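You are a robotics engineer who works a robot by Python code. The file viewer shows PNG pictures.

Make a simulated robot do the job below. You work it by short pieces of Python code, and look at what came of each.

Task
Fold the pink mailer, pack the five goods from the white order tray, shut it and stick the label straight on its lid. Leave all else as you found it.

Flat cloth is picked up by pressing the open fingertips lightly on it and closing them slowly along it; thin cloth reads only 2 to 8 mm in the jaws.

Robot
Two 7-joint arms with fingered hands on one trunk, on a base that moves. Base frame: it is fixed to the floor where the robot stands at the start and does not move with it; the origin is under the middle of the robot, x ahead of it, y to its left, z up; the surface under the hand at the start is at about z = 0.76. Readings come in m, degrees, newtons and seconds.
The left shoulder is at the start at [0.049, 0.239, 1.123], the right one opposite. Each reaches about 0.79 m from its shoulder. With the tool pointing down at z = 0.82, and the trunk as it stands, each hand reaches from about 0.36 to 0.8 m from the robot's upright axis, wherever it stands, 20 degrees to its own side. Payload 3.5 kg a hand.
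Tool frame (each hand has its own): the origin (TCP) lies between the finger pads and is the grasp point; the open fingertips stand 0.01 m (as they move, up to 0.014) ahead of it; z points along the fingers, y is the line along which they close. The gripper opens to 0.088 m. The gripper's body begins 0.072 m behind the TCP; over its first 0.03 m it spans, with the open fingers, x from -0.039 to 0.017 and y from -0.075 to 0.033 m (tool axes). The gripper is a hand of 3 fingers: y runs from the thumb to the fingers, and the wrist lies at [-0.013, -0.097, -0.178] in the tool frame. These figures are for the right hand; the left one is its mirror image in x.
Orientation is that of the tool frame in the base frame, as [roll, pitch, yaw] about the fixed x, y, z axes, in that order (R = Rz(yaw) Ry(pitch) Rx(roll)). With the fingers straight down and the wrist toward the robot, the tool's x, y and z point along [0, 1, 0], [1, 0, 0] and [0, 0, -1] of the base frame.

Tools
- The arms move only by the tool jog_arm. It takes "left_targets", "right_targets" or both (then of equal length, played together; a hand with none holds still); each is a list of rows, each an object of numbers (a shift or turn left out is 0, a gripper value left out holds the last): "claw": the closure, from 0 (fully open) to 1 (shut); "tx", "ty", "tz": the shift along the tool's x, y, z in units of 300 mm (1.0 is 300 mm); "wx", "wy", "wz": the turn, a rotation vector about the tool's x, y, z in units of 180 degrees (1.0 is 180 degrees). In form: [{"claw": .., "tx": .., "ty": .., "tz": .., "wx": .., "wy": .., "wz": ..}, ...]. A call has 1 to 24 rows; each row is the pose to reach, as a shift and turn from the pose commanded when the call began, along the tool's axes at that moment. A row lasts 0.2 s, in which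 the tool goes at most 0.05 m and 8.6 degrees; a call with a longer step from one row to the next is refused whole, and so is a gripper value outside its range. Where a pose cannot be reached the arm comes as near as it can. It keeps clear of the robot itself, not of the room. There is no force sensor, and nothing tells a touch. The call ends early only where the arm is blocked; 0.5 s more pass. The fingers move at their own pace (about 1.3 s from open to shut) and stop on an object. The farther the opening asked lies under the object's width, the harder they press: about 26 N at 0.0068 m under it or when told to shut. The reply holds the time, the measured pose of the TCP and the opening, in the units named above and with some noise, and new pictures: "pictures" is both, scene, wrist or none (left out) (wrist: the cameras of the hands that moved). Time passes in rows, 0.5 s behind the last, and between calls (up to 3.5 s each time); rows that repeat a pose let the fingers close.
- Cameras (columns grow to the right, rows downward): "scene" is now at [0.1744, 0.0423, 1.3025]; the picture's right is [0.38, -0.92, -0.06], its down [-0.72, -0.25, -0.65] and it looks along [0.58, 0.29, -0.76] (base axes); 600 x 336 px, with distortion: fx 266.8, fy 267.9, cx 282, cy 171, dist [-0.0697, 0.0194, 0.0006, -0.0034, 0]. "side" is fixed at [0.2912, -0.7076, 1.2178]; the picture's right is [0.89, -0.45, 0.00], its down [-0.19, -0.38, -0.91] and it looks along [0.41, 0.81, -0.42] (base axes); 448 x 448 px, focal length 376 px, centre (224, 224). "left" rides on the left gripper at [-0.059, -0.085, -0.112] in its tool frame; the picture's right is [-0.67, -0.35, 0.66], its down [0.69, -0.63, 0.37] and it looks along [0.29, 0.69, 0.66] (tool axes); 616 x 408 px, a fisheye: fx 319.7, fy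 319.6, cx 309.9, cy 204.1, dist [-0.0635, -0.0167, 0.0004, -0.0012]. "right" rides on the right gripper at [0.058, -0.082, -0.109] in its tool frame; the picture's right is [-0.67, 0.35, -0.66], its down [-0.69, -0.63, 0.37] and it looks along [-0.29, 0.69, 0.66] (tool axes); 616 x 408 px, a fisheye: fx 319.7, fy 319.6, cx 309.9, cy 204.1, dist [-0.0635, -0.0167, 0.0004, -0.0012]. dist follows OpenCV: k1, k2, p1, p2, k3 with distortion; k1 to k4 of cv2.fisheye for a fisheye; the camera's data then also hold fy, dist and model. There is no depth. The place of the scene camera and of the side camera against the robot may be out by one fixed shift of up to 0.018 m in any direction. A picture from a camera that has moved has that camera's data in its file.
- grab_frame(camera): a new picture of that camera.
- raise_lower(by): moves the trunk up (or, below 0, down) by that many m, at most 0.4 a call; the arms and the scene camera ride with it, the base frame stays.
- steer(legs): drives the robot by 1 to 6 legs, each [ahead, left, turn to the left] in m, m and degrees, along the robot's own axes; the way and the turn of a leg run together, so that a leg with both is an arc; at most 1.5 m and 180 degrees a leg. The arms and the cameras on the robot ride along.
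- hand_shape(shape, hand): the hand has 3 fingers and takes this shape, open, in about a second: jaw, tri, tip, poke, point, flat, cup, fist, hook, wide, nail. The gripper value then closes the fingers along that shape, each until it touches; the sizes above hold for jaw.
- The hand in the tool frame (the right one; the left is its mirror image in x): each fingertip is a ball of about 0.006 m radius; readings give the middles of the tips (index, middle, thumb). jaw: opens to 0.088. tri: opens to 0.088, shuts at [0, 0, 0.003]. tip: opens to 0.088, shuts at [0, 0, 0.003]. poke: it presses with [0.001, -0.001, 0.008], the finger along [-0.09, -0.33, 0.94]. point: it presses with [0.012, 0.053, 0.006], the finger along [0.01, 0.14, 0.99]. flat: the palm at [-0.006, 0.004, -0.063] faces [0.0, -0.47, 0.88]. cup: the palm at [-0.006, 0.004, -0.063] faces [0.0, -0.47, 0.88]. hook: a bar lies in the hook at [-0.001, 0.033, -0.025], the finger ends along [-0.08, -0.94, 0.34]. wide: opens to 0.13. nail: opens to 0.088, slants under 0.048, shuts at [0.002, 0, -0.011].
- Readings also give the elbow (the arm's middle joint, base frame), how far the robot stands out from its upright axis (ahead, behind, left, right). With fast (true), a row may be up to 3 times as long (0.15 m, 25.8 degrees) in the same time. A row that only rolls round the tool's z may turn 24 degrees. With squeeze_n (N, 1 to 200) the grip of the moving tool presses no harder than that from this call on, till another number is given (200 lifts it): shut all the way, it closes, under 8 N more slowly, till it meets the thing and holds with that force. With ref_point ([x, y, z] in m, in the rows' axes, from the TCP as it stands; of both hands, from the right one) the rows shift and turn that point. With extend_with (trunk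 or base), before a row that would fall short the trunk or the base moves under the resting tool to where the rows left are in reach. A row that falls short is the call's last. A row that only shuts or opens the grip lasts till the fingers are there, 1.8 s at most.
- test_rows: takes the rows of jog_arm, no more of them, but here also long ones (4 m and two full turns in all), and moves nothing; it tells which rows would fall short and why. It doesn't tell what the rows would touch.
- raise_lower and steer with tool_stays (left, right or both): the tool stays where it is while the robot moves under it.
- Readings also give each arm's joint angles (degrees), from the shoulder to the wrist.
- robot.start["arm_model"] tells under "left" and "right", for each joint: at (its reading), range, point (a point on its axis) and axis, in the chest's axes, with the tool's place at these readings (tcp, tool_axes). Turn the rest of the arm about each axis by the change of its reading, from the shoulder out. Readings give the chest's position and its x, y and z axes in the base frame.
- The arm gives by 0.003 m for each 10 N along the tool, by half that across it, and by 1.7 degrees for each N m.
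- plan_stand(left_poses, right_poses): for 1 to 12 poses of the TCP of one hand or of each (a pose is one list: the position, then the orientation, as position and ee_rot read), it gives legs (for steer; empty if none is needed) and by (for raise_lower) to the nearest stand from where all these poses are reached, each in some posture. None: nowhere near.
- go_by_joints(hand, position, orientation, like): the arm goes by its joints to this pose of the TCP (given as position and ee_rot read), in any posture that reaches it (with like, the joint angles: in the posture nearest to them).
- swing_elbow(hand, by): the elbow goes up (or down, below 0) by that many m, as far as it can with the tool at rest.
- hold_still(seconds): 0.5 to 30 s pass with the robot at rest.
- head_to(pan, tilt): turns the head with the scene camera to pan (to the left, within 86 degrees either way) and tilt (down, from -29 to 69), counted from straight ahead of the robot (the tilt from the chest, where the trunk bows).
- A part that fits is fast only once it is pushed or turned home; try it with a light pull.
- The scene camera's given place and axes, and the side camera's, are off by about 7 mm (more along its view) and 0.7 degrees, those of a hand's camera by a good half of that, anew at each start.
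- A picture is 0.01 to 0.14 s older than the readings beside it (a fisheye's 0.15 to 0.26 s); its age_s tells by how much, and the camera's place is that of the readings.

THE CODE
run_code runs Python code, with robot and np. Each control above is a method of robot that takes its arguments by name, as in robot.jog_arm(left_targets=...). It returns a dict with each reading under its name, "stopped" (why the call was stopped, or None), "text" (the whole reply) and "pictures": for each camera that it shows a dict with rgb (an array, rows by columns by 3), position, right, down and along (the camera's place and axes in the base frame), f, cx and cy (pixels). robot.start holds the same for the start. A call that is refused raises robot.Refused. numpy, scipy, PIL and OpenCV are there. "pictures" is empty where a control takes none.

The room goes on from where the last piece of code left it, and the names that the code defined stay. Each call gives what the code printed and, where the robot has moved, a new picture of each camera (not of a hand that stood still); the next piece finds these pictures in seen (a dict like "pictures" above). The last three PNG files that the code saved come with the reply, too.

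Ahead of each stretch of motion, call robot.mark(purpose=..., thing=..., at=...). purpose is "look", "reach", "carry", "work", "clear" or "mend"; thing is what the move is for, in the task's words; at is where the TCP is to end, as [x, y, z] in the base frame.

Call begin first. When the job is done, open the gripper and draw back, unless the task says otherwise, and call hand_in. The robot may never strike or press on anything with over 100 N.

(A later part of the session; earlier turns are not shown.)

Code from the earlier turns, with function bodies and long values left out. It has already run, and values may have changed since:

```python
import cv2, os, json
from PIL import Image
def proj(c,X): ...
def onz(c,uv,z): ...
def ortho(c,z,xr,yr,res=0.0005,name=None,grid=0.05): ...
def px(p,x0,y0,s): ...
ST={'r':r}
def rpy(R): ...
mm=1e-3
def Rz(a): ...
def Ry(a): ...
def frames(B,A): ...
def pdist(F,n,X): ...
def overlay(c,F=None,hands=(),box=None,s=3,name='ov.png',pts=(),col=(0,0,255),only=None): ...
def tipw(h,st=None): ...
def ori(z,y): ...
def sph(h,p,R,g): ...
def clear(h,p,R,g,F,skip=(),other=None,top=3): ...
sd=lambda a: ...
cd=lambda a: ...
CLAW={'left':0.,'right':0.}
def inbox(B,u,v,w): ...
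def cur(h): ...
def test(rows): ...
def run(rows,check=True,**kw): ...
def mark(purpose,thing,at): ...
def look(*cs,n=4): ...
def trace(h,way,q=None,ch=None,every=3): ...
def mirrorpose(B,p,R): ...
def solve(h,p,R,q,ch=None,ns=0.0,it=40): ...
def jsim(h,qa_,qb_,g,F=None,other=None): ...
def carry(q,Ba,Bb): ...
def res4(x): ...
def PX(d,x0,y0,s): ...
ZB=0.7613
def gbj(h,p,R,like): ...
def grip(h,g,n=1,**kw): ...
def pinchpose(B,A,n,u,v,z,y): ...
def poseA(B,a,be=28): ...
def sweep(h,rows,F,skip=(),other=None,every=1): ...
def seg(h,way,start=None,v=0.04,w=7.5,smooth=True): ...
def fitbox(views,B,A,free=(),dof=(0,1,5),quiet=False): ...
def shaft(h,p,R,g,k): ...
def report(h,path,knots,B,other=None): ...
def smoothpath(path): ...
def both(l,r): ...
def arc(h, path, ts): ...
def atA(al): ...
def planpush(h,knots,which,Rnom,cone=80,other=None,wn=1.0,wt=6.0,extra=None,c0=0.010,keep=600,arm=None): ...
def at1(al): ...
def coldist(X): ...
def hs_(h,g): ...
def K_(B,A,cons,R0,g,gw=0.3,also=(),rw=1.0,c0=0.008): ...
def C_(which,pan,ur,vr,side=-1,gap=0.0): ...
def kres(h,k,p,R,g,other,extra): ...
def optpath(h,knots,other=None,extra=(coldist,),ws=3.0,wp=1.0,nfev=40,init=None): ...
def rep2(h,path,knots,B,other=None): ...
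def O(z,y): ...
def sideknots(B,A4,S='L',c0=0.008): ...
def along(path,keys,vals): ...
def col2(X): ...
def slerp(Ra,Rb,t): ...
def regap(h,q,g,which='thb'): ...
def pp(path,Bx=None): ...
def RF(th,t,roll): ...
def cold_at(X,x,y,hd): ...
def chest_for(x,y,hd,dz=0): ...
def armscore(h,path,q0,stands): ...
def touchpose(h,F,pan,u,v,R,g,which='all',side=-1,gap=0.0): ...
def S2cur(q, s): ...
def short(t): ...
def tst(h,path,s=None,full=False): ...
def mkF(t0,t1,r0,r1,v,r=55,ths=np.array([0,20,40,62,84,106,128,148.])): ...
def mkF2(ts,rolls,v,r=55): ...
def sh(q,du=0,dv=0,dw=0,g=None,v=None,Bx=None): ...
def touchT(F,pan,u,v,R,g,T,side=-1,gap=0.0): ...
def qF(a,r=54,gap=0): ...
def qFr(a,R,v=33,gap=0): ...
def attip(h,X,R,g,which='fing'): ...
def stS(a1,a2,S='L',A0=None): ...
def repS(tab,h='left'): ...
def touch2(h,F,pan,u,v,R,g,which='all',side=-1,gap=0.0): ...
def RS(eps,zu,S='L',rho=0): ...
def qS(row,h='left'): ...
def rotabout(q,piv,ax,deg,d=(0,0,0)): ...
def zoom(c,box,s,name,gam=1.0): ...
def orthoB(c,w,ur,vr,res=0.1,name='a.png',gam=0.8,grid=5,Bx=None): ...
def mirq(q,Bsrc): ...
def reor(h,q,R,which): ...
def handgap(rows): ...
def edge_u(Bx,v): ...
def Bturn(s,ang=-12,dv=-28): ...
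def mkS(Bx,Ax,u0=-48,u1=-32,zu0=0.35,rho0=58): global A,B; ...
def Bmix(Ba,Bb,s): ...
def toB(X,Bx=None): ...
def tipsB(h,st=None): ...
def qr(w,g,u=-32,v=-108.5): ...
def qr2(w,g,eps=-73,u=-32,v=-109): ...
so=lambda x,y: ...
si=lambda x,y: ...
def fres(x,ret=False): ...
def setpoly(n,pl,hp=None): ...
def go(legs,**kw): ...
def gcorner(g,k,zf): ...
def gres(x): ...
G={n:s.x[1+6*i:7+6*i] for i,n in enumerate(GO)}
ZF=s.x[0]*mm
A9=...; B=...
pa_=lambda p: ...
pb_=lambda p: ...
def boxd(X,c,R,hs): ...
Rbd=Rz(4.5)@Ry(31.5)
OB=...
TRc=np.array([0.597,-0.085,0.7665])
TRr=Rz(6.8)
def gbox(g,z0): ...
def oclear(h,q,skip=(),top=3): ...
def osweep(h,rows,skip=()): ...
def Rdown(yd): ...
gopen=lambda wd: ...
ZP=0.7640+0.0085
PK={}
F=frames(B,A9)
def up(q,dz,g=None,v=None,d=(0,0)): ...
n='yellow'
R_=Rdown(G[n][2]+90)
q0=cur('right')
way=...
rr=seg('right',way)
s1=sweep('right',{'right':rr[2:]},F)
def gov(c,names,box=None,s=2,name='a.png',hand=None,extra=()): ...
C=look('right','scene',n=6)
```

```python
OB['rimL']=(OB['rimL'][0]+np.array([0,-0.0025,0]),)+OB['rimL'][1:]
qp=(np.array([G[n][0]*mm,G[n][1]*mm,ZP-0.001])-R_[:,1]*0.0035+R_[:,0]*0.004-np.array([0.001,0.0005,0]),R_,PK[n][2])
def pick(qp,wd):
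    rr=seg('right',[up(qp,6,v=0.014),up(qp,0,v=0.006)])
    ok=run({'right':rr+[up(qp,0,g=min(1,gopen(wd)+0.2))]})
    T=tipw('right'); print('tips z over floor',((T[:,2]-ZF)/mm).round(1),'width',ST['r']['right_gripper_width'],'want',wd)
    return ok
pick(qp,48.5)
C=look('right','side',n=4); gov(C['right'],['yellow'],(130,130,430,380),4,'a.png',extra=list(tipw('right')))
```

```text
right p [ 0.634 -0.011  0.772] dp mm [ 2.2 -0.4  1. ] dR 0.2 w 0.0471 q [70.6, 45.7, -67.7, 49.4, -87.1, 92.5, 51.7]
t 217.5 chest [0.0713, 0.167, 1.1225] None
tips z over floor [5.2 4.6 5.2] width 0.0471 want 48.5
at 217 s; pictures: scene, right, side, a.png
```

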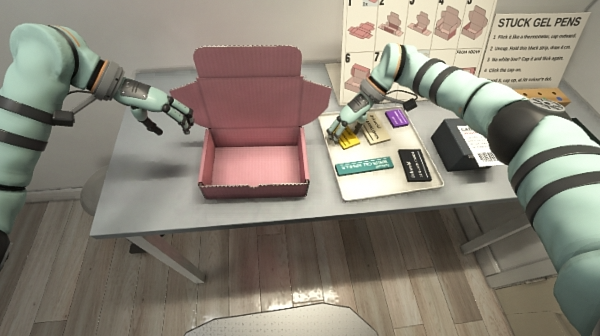

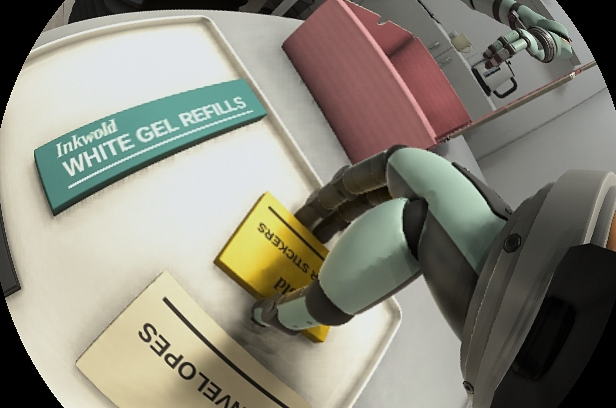

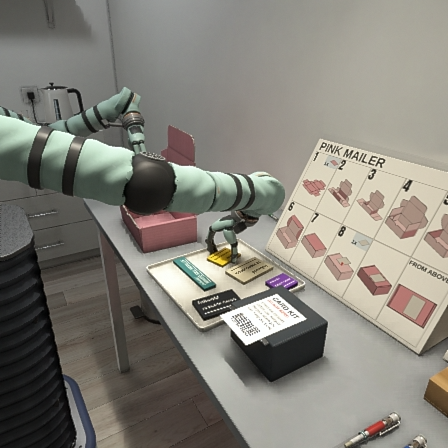

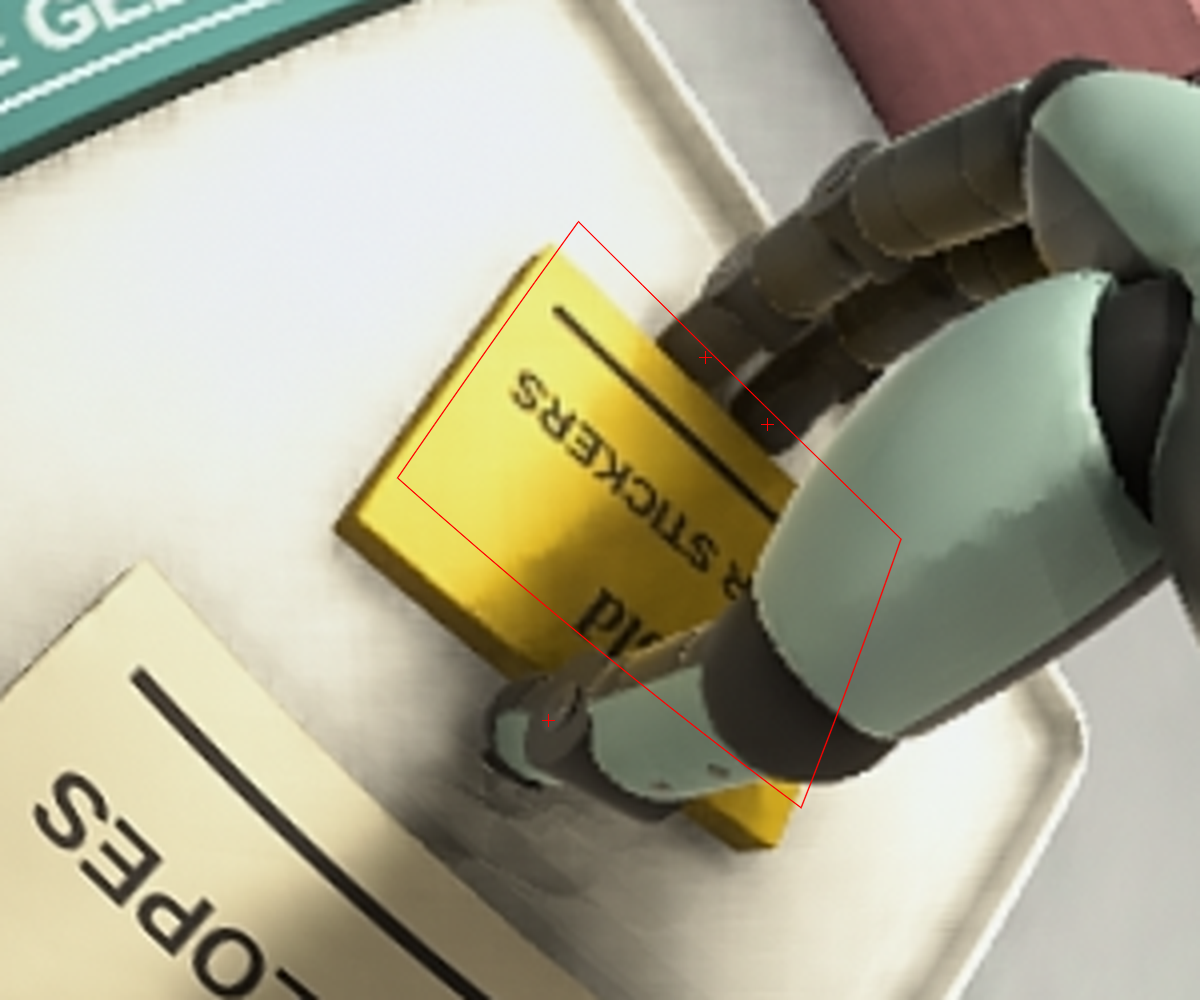

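```python
def heldpts(n,along_y,off=0.0):
    g=G[n]; a,b=(g[3],g[4]); 
    hx,hy=((a,b) if not along_y else (b,a))
    P_=np.array([[i*hx/2+off,j*hy/2,8.5] for i in np.linspace(-1,1,9) for j in(-1,0,1)])*mm
    return P_
def hsweep(rows,P_,names=('front','back','lid','dR','iR','oR','sR','iL')):
    o=[]
    for i,q in enumerate(rows):
        X=P_@q[1].T+q[0]; o.append(min([(round(float(pdist(F,k,X).min())*1000,1),k,i) for k in names]))
    return sorted(o)[:2]
def carryway(q0,qpl,hi=104):
    # lift, arc over the right wall, come down
    zt=ZB+hi*mm; p0=q0[0]; p1=qpl[0]; g=q0[2]
    ywall=B[0][1]-0.111
    a=np.array([p0[0]*0.55+p1[0]*0.45,min(ywall-0.075,p0[1]*0.35+0.65*(ywall-0.075)),zt-0.012])
    return [up(q0,14,v=0.012),(a,slerp(q0[1],qpl[1],0.6),g,0.04),(np.array([p1[0],ywall+0.0,zt+0.004]),slerp(q0[1],qpl[1],0.95),g),(np.array([p1[0],p1[1],zt-0.012]),qpl[1],g),up((p1,qpl[1],g),14,v=0.03),up((p1,qpl[1],g),0,v=0.008)]
yawB=rpy(B[1])[2]
qpl=(np.array([*inbox(B,-9,-40,0)[:2],0.7720]),Rdown(yawB+90),CLAW['right'])
rr=seg('right',carryway(cur('right'),qpl)); print(len(rr),sweep('right',{'right':rr},F,skip=('table','base')),hsweep(rr,heldpts('yellow',False,-4)),osweep('right',rr[2:],skip=('yellow',)),test({'right':rr}))
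print([toB(q[0]).round(0).tolist()[0] for q in rr])
print(min(handgap(both([cur('left')],rr))))
```

```text
12 [((9.9, 'dR', 'mid'), 2), ((20.5, 'dR', 'wr'), 11), ((20.8, 'dR', 'wr'), 10)] [(16.3, 'dR', 3), (26.3, 'iR', 6)] [((65.2, 'rimL', 'mid'), 0), ((79.5, 'rimL', 'mid'), 1), ((86.3, 'rimL', 'thb'), 2)] every row is in reach
[[89.0, -224.0, 21.0], [79.0, -220.0, 49.0], [53.0, -205.0, 85.0], [30.0, -184.0, 98.0], [5.0, -150.0, 105.0], [-8.0, -112.0, 108.0], [-9.0, -66.0, 103.0], [-9.0, -40.0, 91.0], [-9.0, -40.0, 60.0], [-9.0, -40.0, 28.0], [-9.0, -40.0, 16.0], [-9.0, -40.0, 11.0]]
107
at 217 s; pictures: scene, side
```

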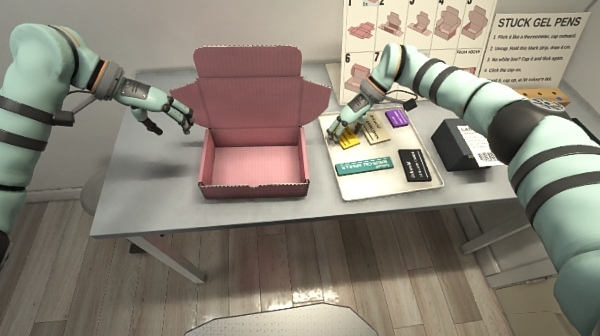

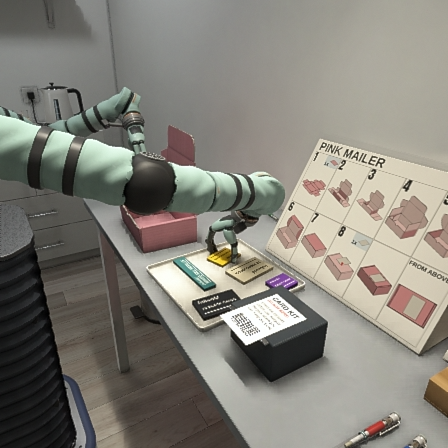

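```python
def carryway(q0,qpl,hi=104):
    zt=ZB+hi*mm; p0=q0[0]; p1=qpl[0]; g=q0[2]
    ywall=B[0][1]-0.111
    a=np.array([p0[0]*0.3+p1[0]*0.7,min(ywall-0.088,p0[1]*0.35+0.65*(ywall-0.08)),zt-0.018])
    return [up(q0,14,v=0.012),(a,slerp(q0[1],qpl[1],0.6),g,0.04),(np.array([p1[0],ywall+0.0,zt+0.004]),slerp(q0[1],qpl[1],0.95),g),(np.array([p1[0],p1[1],zt-0.012]),qpl[1],g),up((p1,qpl[1],g),14,v=0.03),up((p1,qpl[1],g),0,v=0.008)]
rr=seg('right',carryway(cur('right'),qpl)); s1=sweep('right',{'right':rr},F,skip=('table','base')); s2=hsweep(rr,heldpts('yellow',False,-4)); print(len(rr),s1,s2)
if s1[0][0][0]>10 and s2[0][0]>10:
    mark('carry','yellow pack (one of the five goods)',qpl[0]); run({'right':rr})
    print(tipsB('right').round(1))
```

```text
12 [((20.5, 'dR', 'wr'), 11), ((20.8, 'dR', 'wr'), 10), ((22.7, 'dR', 'wr'), 9)] [(25.9, 'iR', 6), (28.6, 'oR', 5)]
right p [0.537 0.176 0.773] dp mm [0.7 1.7 1.4] dR 0.5 w 0.0433 q [64.5, 42.1, -66.2, 90.9, -109.4, 56.8, 132.8]
t 220.2 chest [0.0713, 0.1682, 1.1221] None
[[-13.2 -11.6   8.5]
 [  0.6 -11.    8. ]
 [ -6.9 -68.8   9.6]]
at 220 s; pictures: scene, right, side
```

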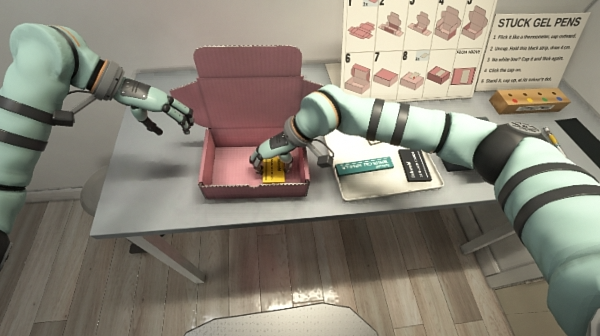

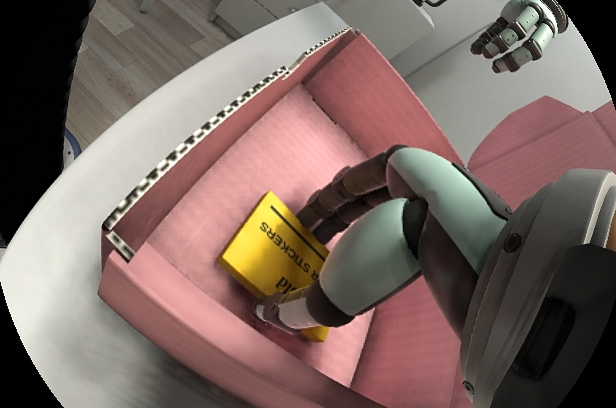

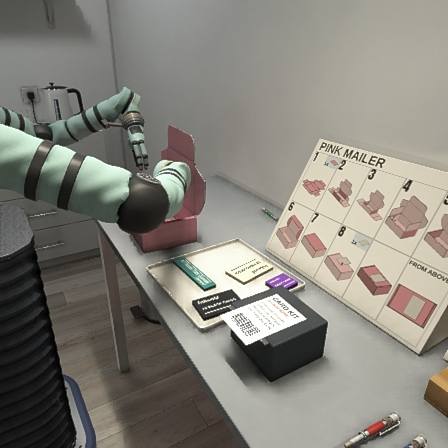

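```python
def backway(q0,qpk,gr,hi=100):
    zt=ZB+hi*mm; p0=q0[0]; p1=qpk[0]; ywall=B[0][1]-0.111; g=qpk[2]
    a=np.array([p1[0]*0.3+p0[0]*0.7,min(ywall-0.095,p1[1]*0.4+0.6*(ywall-0.08)),zt-0.012])
    return [up(q0,14,g=gr,v=0.014),(np.array([p0[0],p0[1]-0.004,zt-0.016]),q0[1],gr),(np.array([p0[0],min(ywall+0.01,p0[1]-0.03),zt+0.004]),slerp(q0[1],qpk[1],0.08),gr),(a,slerp(q0[1],qpk[1],0.45),(g+gr)/2),up(qpk,28,v=0.036)]
def pkpose(n,yd,wd,extra,dy=0,dx=2,dz=0):
    R_=Rdown(yd); return (np.array([G[n][0]*mm-0.0015,G[n][1]*mm,ZP-0.001+dz*mm])+R_[:,1]*dy*mm+R_[:,0]*dx*mm,R_,gopen(wd+extra))
n='cream'; qp=pkpose(n,G[n][2]+90,58.3,12)
gr=gopen(48.5+10); q0=cur('right')
rr=[up(q0,0,g=gr)]+seg('right',backway(q0,qp,gr),start=up(q0,0,g=gr))
s1=sweep('right',{'right':rr},F,skip=('table','base')); s2=osweep('right',rr,skip=('yellow',)); print(len(rr),s1,s2)
if s1[0][0][0]>10 and s2[0][0][0]>10:
    mark('clear','yellow pack (one of the five goods)',rr[3][0]); run({'right':rr[:1]},check=False)
    mark('reach','envelopes (one of the five goods)',qp[0]); run({'right':rr[1:]})
    del OB['yellow']
    C=look('right','left',n=6); gov(C['right'],['cream','teal','purple','black','rimL','rimF','rimR'],None,2,'a.png',extra=list(tipw('right')))
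```

```text
12 [((17.9, 'iR', 'thb'), 3), ((18.8, 'iR', 'thb'), 2), ((20.5, 'dR', 'wr'), 0)] [((22.4, 'cream', 'mid'), 11), ((40.0, 'cream', 'thb'), 10), ((56.4, 'cream', 'thb'), 9)]
right p [0.536 0.175 0.773] dp mm [0.  0.3 1.1] dR 0.4 w 0.0593 q [64.5, 42.2, -66.2, 91.0, -109.4, 56.8, 132.9]
t 222.4 chest [0.0715, 0.1682, 1.1221] None
right p [ 0.66  -0.091  0.799] dp mm [ 1.4 -1.5 -0.5] dR 0.3 w 0.071 q [72.7, 48.4, -67.6, 35.7, -86.3, 100.3, 42.7]
t 225.2 chest [0.0711, 0.1674, 1.1225] None
at 225 s; pictures: scene, right, side, a.png
```

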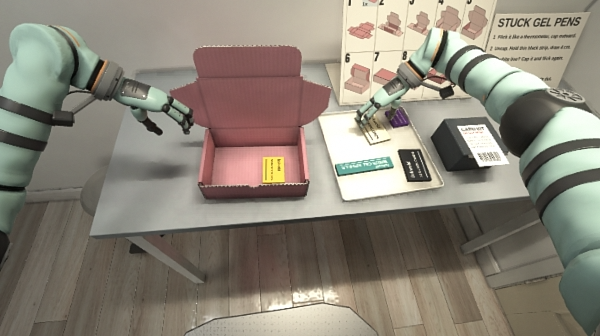

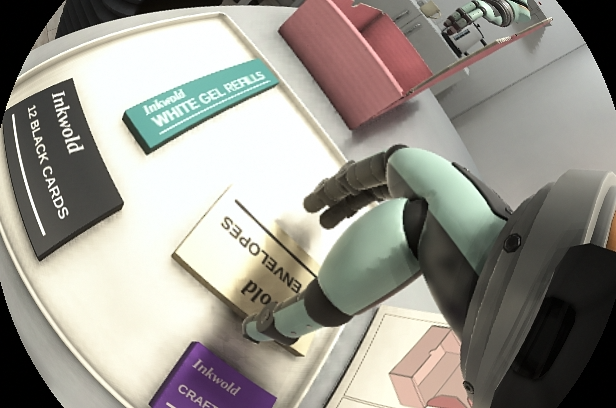

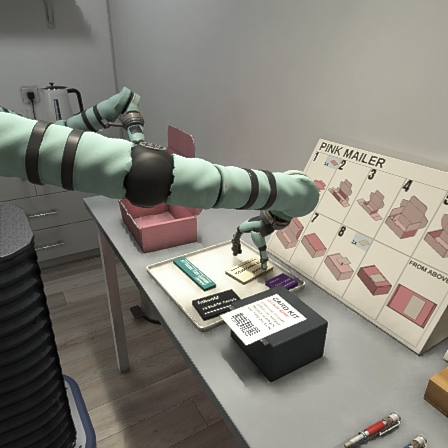

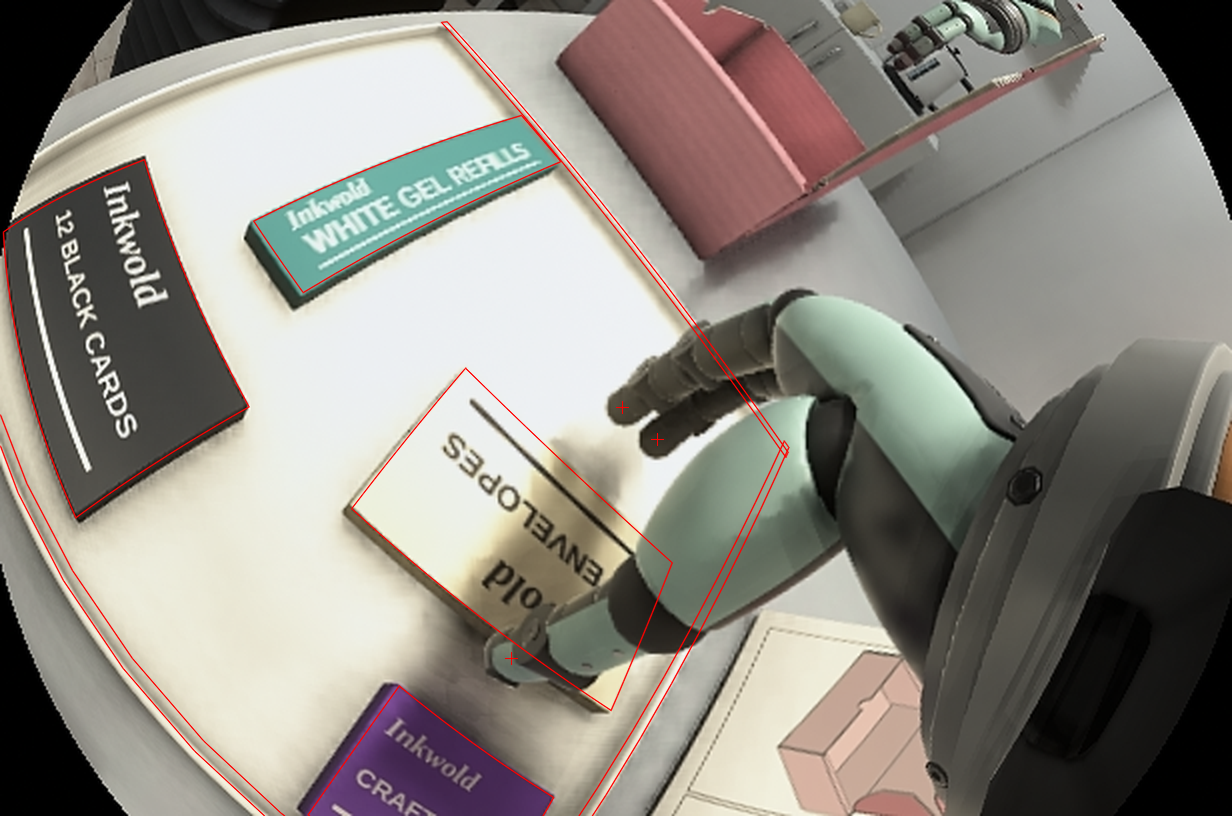

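```python
Ccream=C
qpl=(np.array([*inbox(B,-8,35,0)[:2],0.7715]),Rdown(yawB+90),gopen(58.3)+0.2)
qh_=up(qp,0,g=qpl[2]); rr=seg('right',carryway(qh_,qpl),start=qh_)
s1=sweep('right',{'right':rr},F,skip=('table','base')); s2=hsweep(rr,heldpts('cream',False,-2)); t_=test({'right':rr}); print(len(rr),s1,s2,t_,min(handgap(both([cur('left')],rr))))
print(clear('right',qpl[0],qpl[1],gopen(68),F,skip=('table','base')))
if s1[0][0][0]>8 and s2[0][0]>10 and 'every row' in t_:
    pick(qp,58.3)
    if abs(ST['r']['right_gripper_width']-0.0565)<0.005:
        mark('carry','envelopes (one of the five goods)',qpl[0]); run({'right':rr}); print(tipsB('right').round(1))
```

```text
17 [((17.0, 'iL', 'mid'), 14), ((17.0, 'iL', 'mid'), 15), ((17.0, 'iL', 'mid'), 16)] [(18.3, 'front', 16), (18.6, 'front', 15)] every row is in reach 37
[(10.2, 'iL', 'mid'), (15.5, 'ebL', 'mid'), (16.7, 'oL', 'mid')]
right p [ 0.662 -0.089  0.773] dp mm [3.5 0.5 1.6] dR 0.4 w 0.057 q [72.2, 43.5, -68.4, 26.7, -86.1, 101.1, 37.1]
t 227.1 chest [0.0706, 0.1679, 1.122] None
tips z over floor [5.  5.3 5. ] width 0.057 want 58.3
right p [0.539 0.249 0.773] dp mm [ 0.6 -0.7  1.3] dR 0.1 w 0.0559 q [69.6, 30.4, -68.5, 81.8, -112.9, 56.7, 138.0]
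t 230.8 chest [0.0704, 0.1682, 1.1211] None
[[-12.1  66.3   6.9]
 [  1.   67.5   8.4]
 [ -7.5  -0.9   8.8]]
at 231 s; pictures: scene, right, side
```

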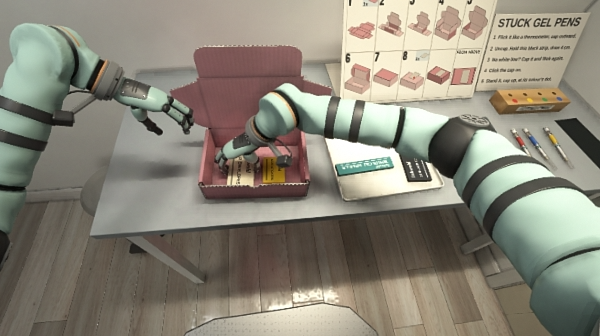

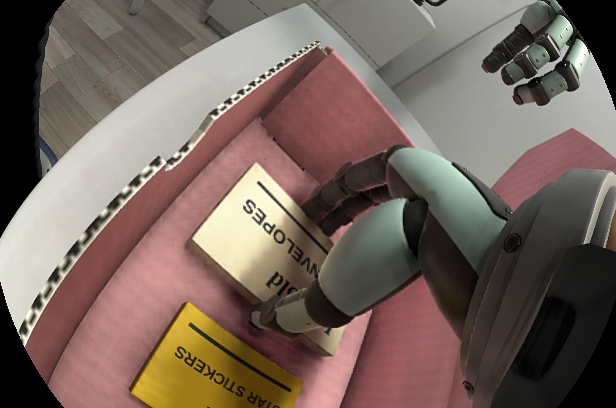

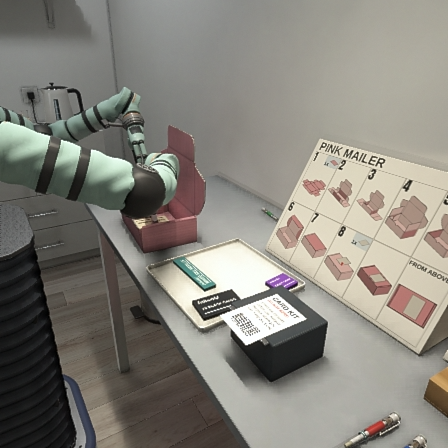

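```python
Cin=look('right',n=6); zoom(Cin['right'],(230,30,430,200),6,'b.png',0.7)
del OB['cream']
n='black'; qp=pkpose(n,G[n][2]+90,57.7,10,dy=3.3,dx=3); qp=(qp[0]+np.array([0.001,0,0]),)+qp[1:]
print(oclear('right',qp,top=5))
gr=gopen(58.3+9); q0=cur('right')
rr=[up(q0,0,g=gr)]+seg('right',backway(q0,qp,gr),start=up(q0,0,g=gr))
s1=sweep('right',{'right':rr},F,skip=('table','base')); s2=osweep('right',rr); print(len(rr),s1,s2)
if s1[0][0][0]>9 and s2[0][0][0]>10:
    mark('clear','envelopes (one of the five goods)',rr[3][0]); run({'right':rr[:1]},check=False)
    mark('reach','black cards (one of the five goods)',qp[0]); run({'right':rr[1:]})
    C=look('right',n=6); gov(C['right'],['teal','purple','black','rimN','rimR'],None,2,'a.png',extra=list(tipw('right'))+list(tipw('right')-[0,0,0.028]))
```

```text
[(0.1, 'rimR', 'thb'), (1.9, 'black', 'thb'), (4.0, 'teal', 'mid'), (32.4, 'disp', 'flg'), (37.3, 'label', 'flg')]
15 [((10.4, 'iL', 'mid'), 0), ((10.4, 'iL', 'mid'), 1), ((16.1, 'iL', 'mid'), 2)] [((20.3, 'rimR', 'thb'), 14), ((35.2, 'teal', 'mid'), 13), ((50.8, 'teal', 'mid'), 12)]
right p [0.539 0.249 0.773] dp mm [ 0.6 -0.7  1.5] dR 0.1 w 0.0675 q [69.6, 30.4, -68.5, 81.9, -113.0, 56.7, 138.1]
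t 232.0 chest [0.0704, 0.1682, 1.1211] None
right p [ 0.543 -0.169  0.801] dp mm [ 1.6 -1.9  1.3] dR 0.2 w 0.0675 q [45.2, 80.4, -53.2, 84.0, -73.9, 73.5, 71.3]
t 235.3 chest [0.071, 0.1654, 1.1216] None
at 235 s; pictures: scene, right, side, b.png, a.png
```

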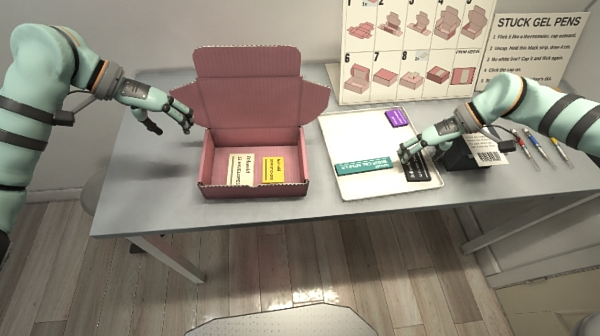

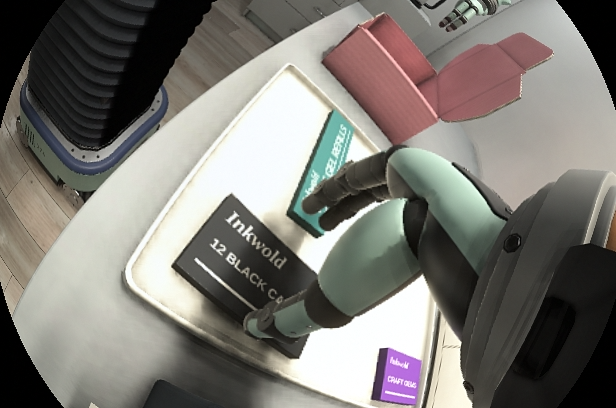

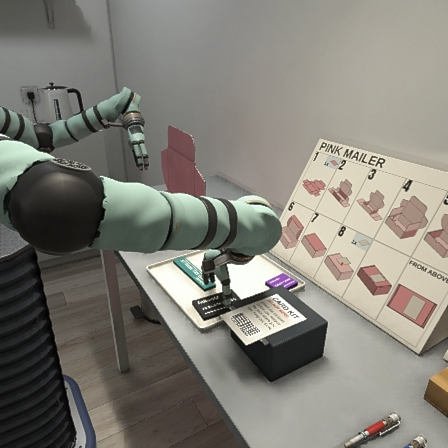

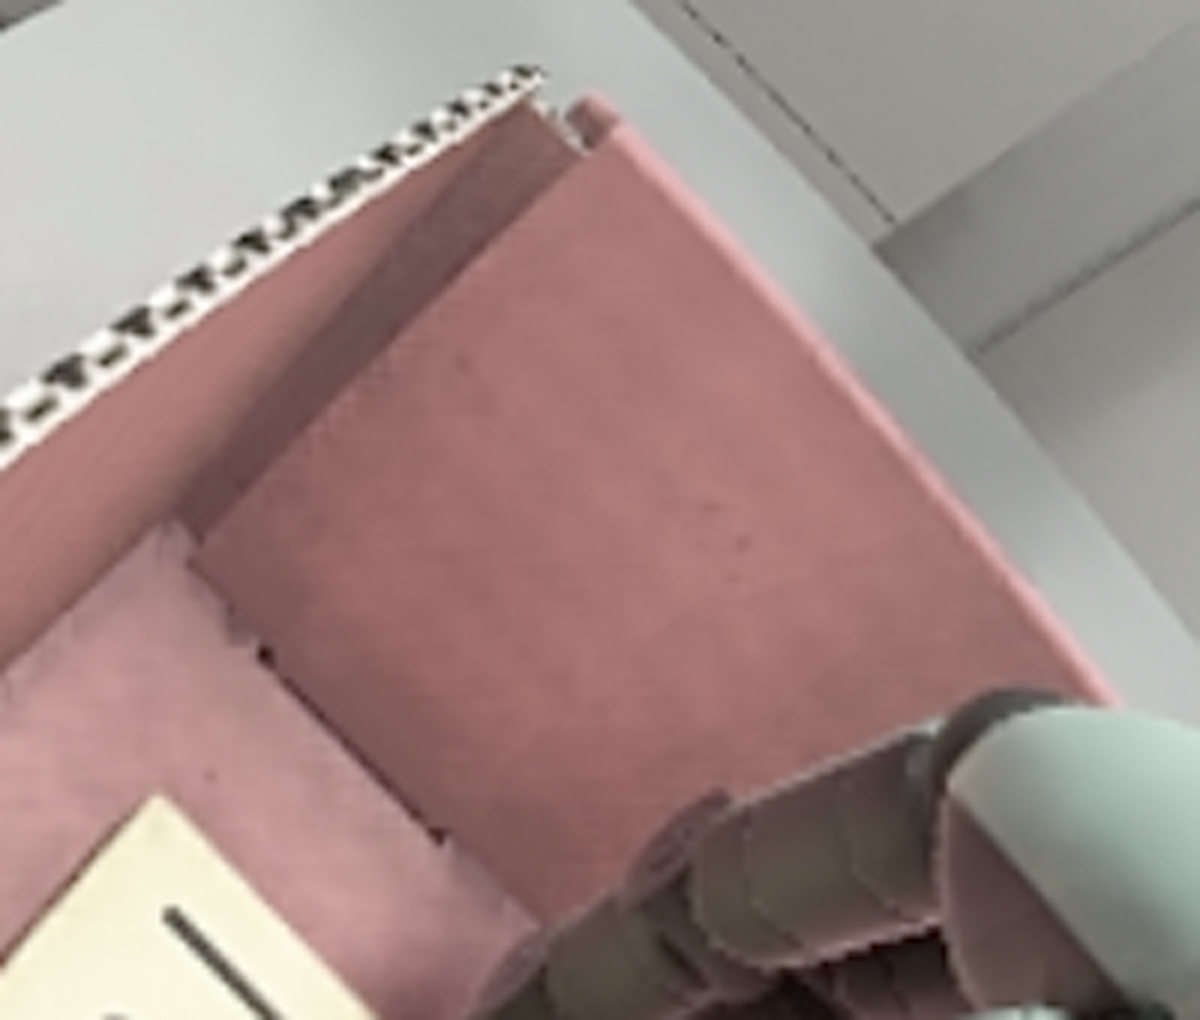

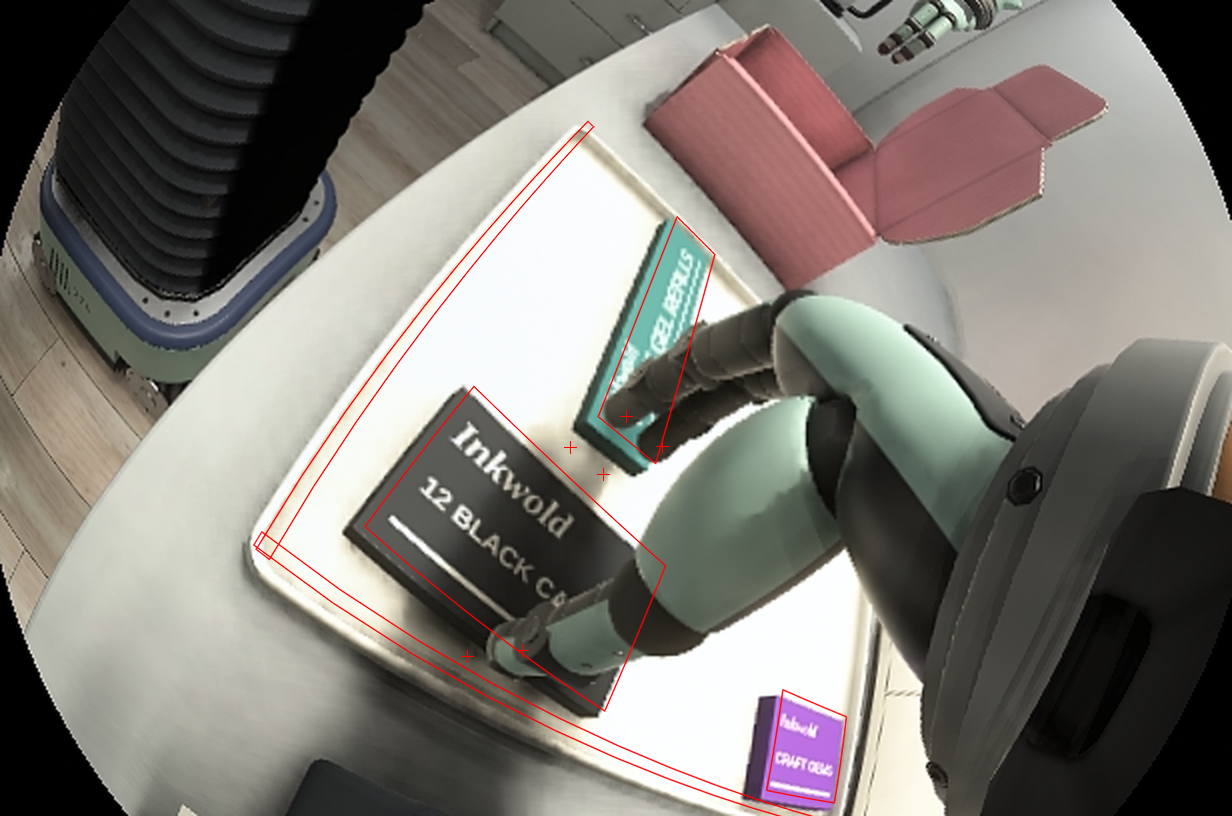

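```python
c=Cin['right']; print(toB(c['position']))
a=orthoB(c,1.25,(-80,10),(60,125),0.1,None,0.7,5)
Image.fromarray(a).save('a.png')
for k,p_ in {'wall foot front':(190,560),'ear foot':(175,520),'slot a':(262,655),'slot b':(440,840),'foot mid':(540,925),'patch':(240,645)}.items(): print(k,toB(onz(c,px(p_,230,30,6),ZB+0.00125)).round(1))
zoom(c,(250,105,330,195),13,'b.png',0.7)
```

```text
[[-66.061 -57.351 132.658]]
wall foot front [[-67.8 100.2   1.2]]
ear foot [[-72.2 103.1   1.2]]
slot a [[-55.1  97.8   1.2]]
slot b [[-27.3  97.7   1.2]]
foot mid [[-12.3 100.    1.2]]
patch [[-57.6  96.4   1.2]]
at 235 s; pictures: a.png, b.png
```

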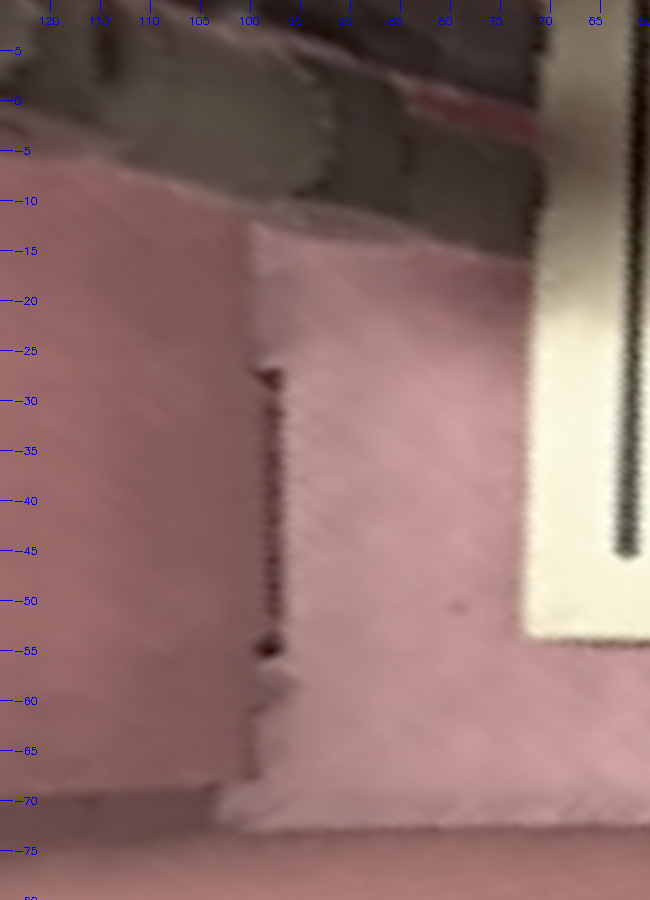

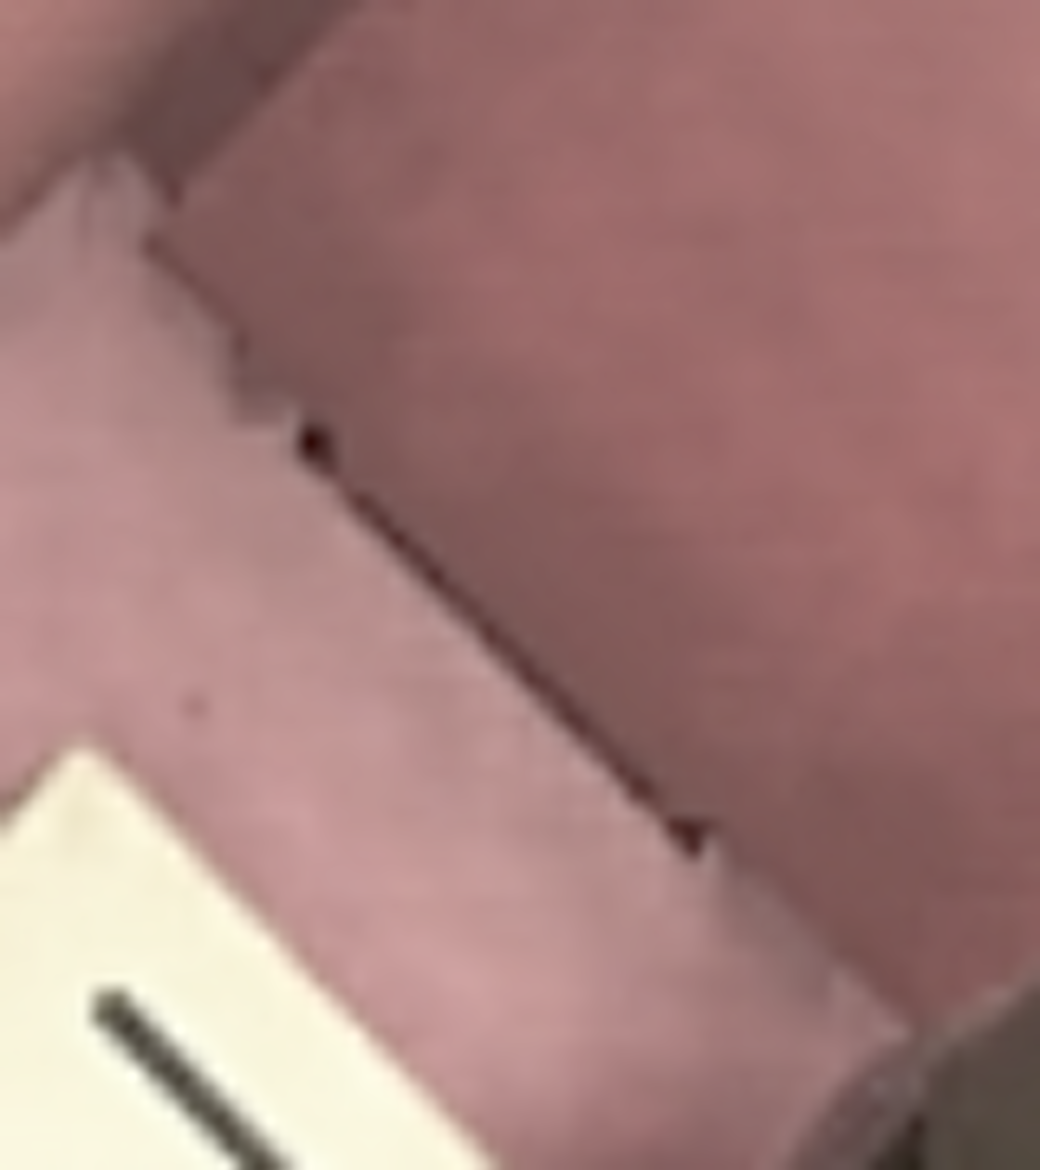

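```python
qpl=(np.array([*inbox(B,-8,34.5,0)[:2],0.7715+0.0068]),Rdown(yawB+90),gopen(57.7)+0.2)
qh_=up(qp,0,g=qpl[2]); rr=seg('right',carryway(qh_,qpl),start=qh_)
s1=sweep('right',{'right':rr},F,skip=('table','base')); s2=hsweep(rr,heldpts('black',False,-2)); t_=test({'right':rr}); print(len(rr),s1,s2,t_,osweep('right',rr[1:],skip=('black',)))
if s1[0][0][0]>8 and s2[0][0]>10 and 'every row' in t_:
    pick(qp,57.7)
    C=look('right',n=3); zoom(C['right'],(130,150,400,400),4,'a.png')
    if abs(ST['r']['right_gripper_width']-0.056)<0.004:
        mark('carry','black cards (one of the five goods)',qpl[0]); run({'right':rr}); print(tipsB('right').round(1))
        Cin2=look('right',n=6); zoom(Cin2['right'],(230,30,430,200),6,'b.png',0.7)
```

```text
17 [((17.7, 'iL', 'mid'), 14), ((17.7, 'iL', 'mid'), 15), ((17.7, 'iL', 'mid'), 16)] [(22.0, 'front', 16), (22.3, 'front', 15)] every row is in reach [((22.0, 'teal', 'mid'), 0), ((34.0, 'teal', 'mid'), 1), ((52.6, 'teal', 'mid'), 2)]
right p [ 0.543 -0.169  0.774] dp mm [ 1.4 -2.1  2.4] dR 0.3 w 0.0548 q [44.2, 77.2, -54.2, 80.9, -74.5, 71.9, 69.8]
t 237.3 chest [0.0693, 0.1683, 1.1228] None
tips z over floor [6.  6.5 5.4] width 0.0548 want 57.7
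right p [0.538 0.25  0.781] dp mm [-0.4  0.9  2.5] dR 0.4 w 0.0532 q [70.7, 31.2, -69.2, 82.6, -111.7, 56.3, 138.7]
t 241.0 chest [0.0703, 0.1687, 1.1232] None
[[-13.7  67.2  15.7]
 [  0.7  68.3  16.7]
 [ -8.1   2.3  15.7]]
at 241 s; pictures: scene, right, side, a.png, b.png
```

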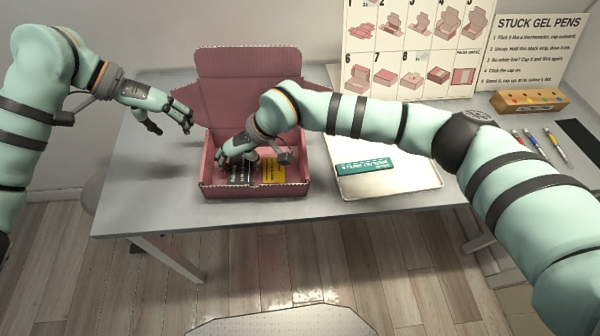

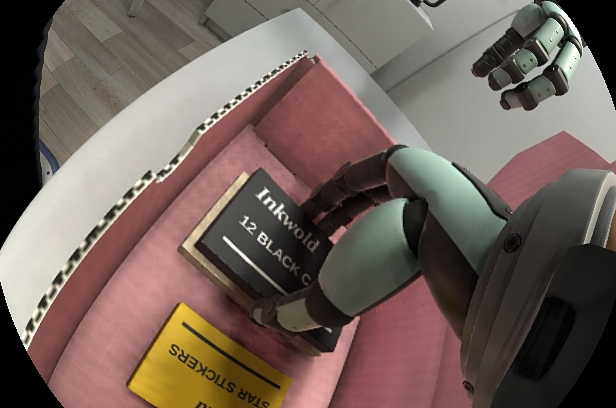

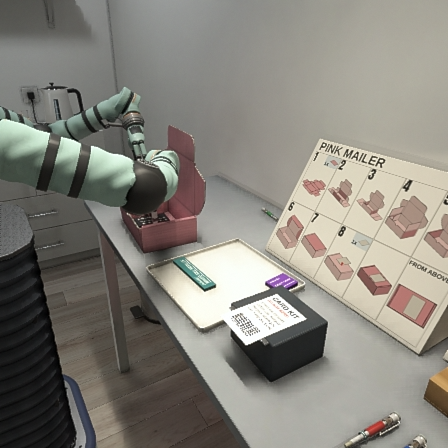

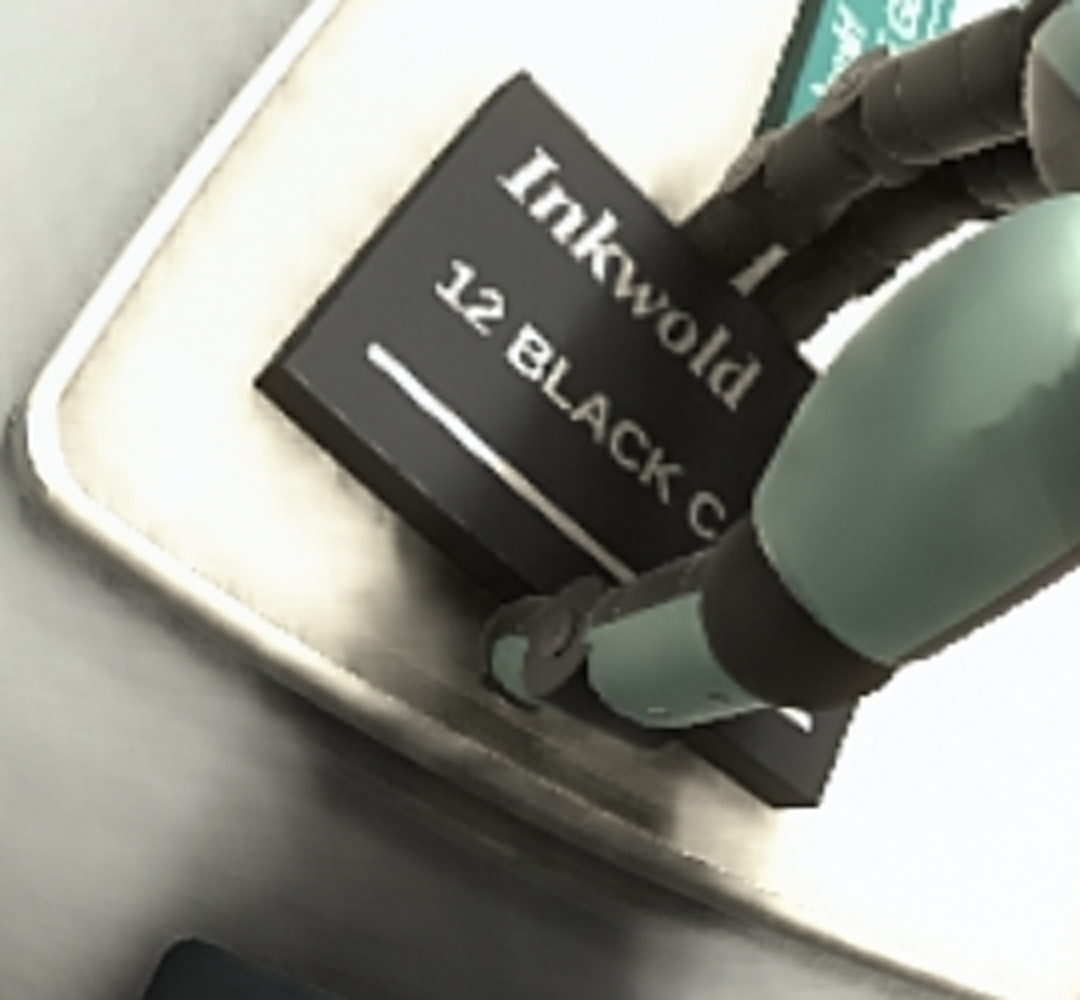

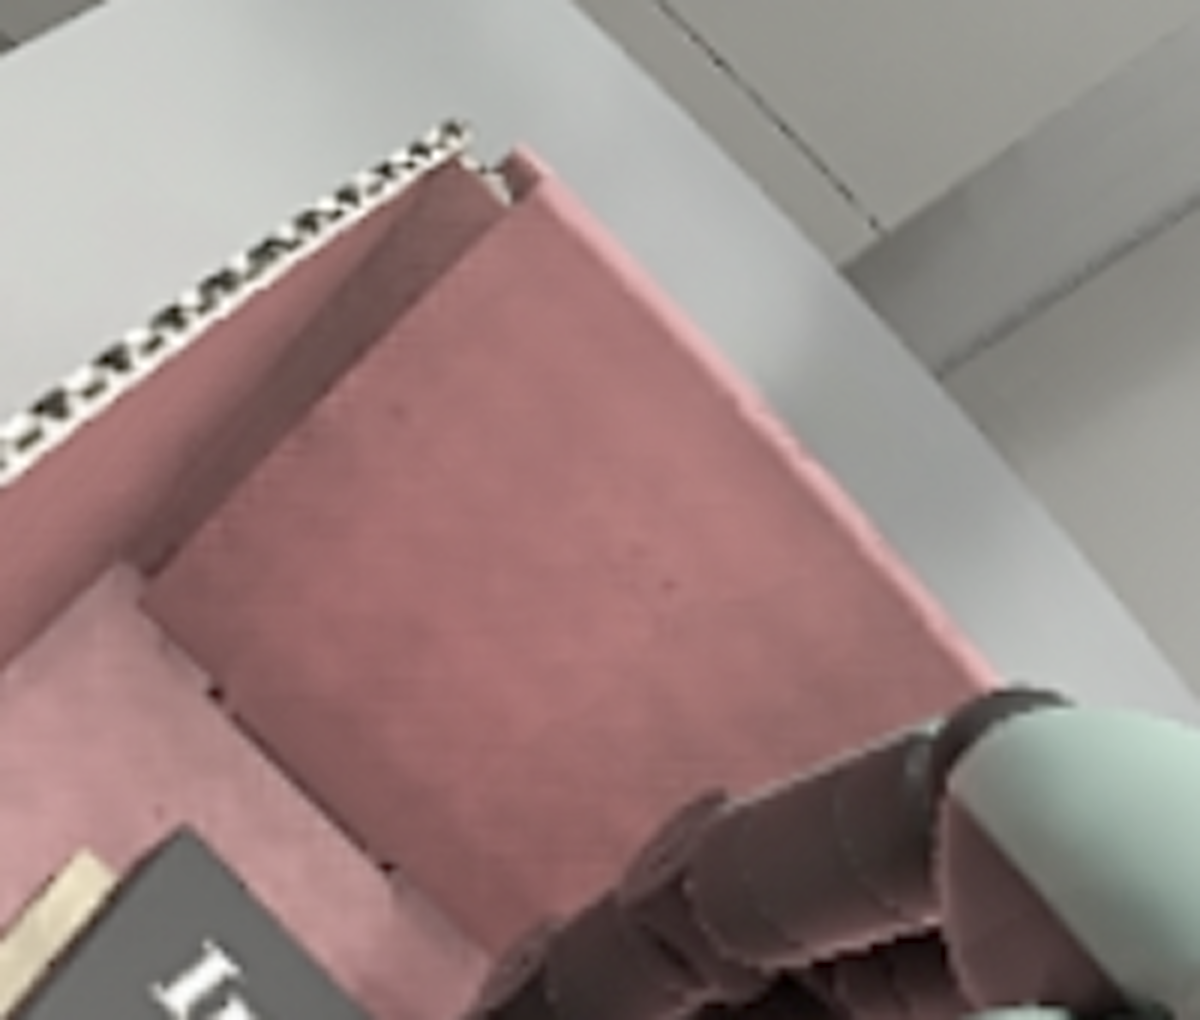

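```python
ims=[ortho(c,0.7725,(0.65,0.76),(-0.215,-0.115),0.0002,None,0.01) for c in (Ccream['right'],C['right'])]
Image.fromarray(np.hstack(ims)).save('a.png')
print(OB['rimF'][0],OB['rimR'][0],G['purple'])
```

```text
[ 0.723 -0.07   0.766] [ 0.612 -0.207  0.766] [ 696.023 -165.686   11.587   53.549   43.484    8.595]
at 241 s; pictures: a.png
```

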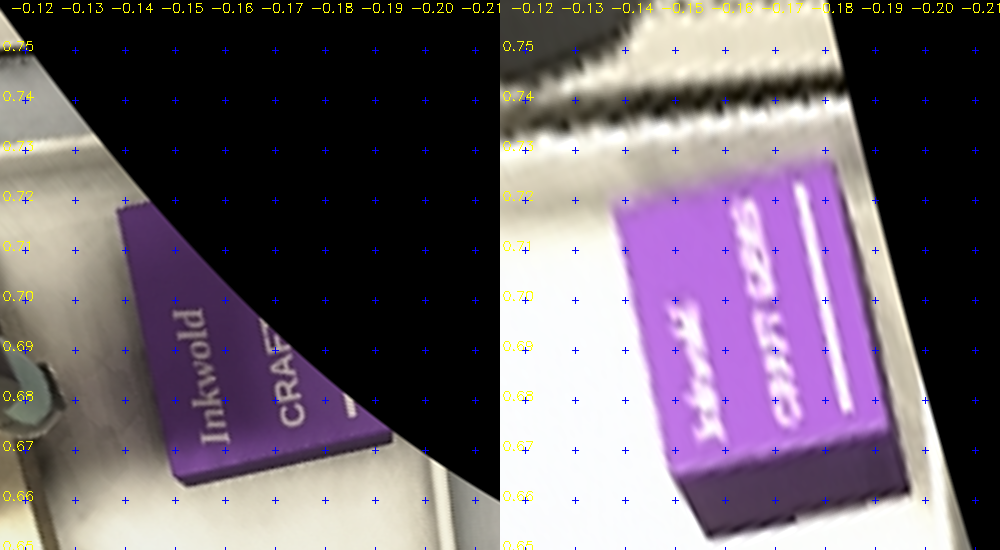

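```python
del OB['black']
n='purple'; qp=pkpose(n,10,53.5,9,dy=-4.0,dx=5)
print(oclear('right',qp,top=5))
gr=gopen(57.7+8); q0=up(cur('right'),-2)
r0=[q0,up(q0,0,g=gr)]
rr=seg('right',backway(q0,qp,gr),start=r0[-1])
s1=sweep('right',{'right':rr},F,skip=('table','base')); s2=osweep('right',rr); t_=test({'right':rr}); print(len(rr),s1,s2,t_)
trace('right',[r0[-1]]+backway(q0,qp,gr))
```

```text
[(-2.9, 'rimF', 'mid'), (-1.4, 'purple', 'idx'), (20.4, 'rimR', 'mid'), (20.6, 'board', 'mid'), (51.2, 'disp', 'flg')]
17 [((11.2, 'iL', 'mid'), 0), ((17.7, 'iL', 'mid'), 1), ((20.2, 'dR', 'mid'), 8)] [((17.7, 'purple', 'mid'), 16), ((27.4, 'purple', 'mid'), 15), ((38.9, 'purple', 'mid'), 14)] every row is in reach
0 [  70.   30.  -69.   81. -112.   56.  138.] err 0 marg 34 elbow [ 0.43 -0.1   1.  ]
3 [  76.   35.  -67.   88. -111.   62.  142.] err 0 marg 30 elbow [ 0.44 -0.12  1.04]
6 [  68.   54.  -61.  103. -108.   63.  142.] err 0 marg 30 elbow [ 0.4  -0.22  1.05]
9 [  56.   71.  -53.  108. -107.   57.  148.] err 0 marg 24 elbow [ 0.34 -0.29  1.07]
12 [  47.   76.  -46.  102. -110.   52.  159.] err 0 marg 13 elbow [ 0.31 -0.32  1.07]
15 [  35.   61.  -22.   90. -135.   66.  164.] err 0 marg 8 elbow [ 0.3  -0.29  0.99]
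17 [  37.   47.  -10.   79. -156.   75.  165.] err 0 marg 7 elbow [ 0.32 -0.24  0.95]
at 241 s; pictures: scene, side
```

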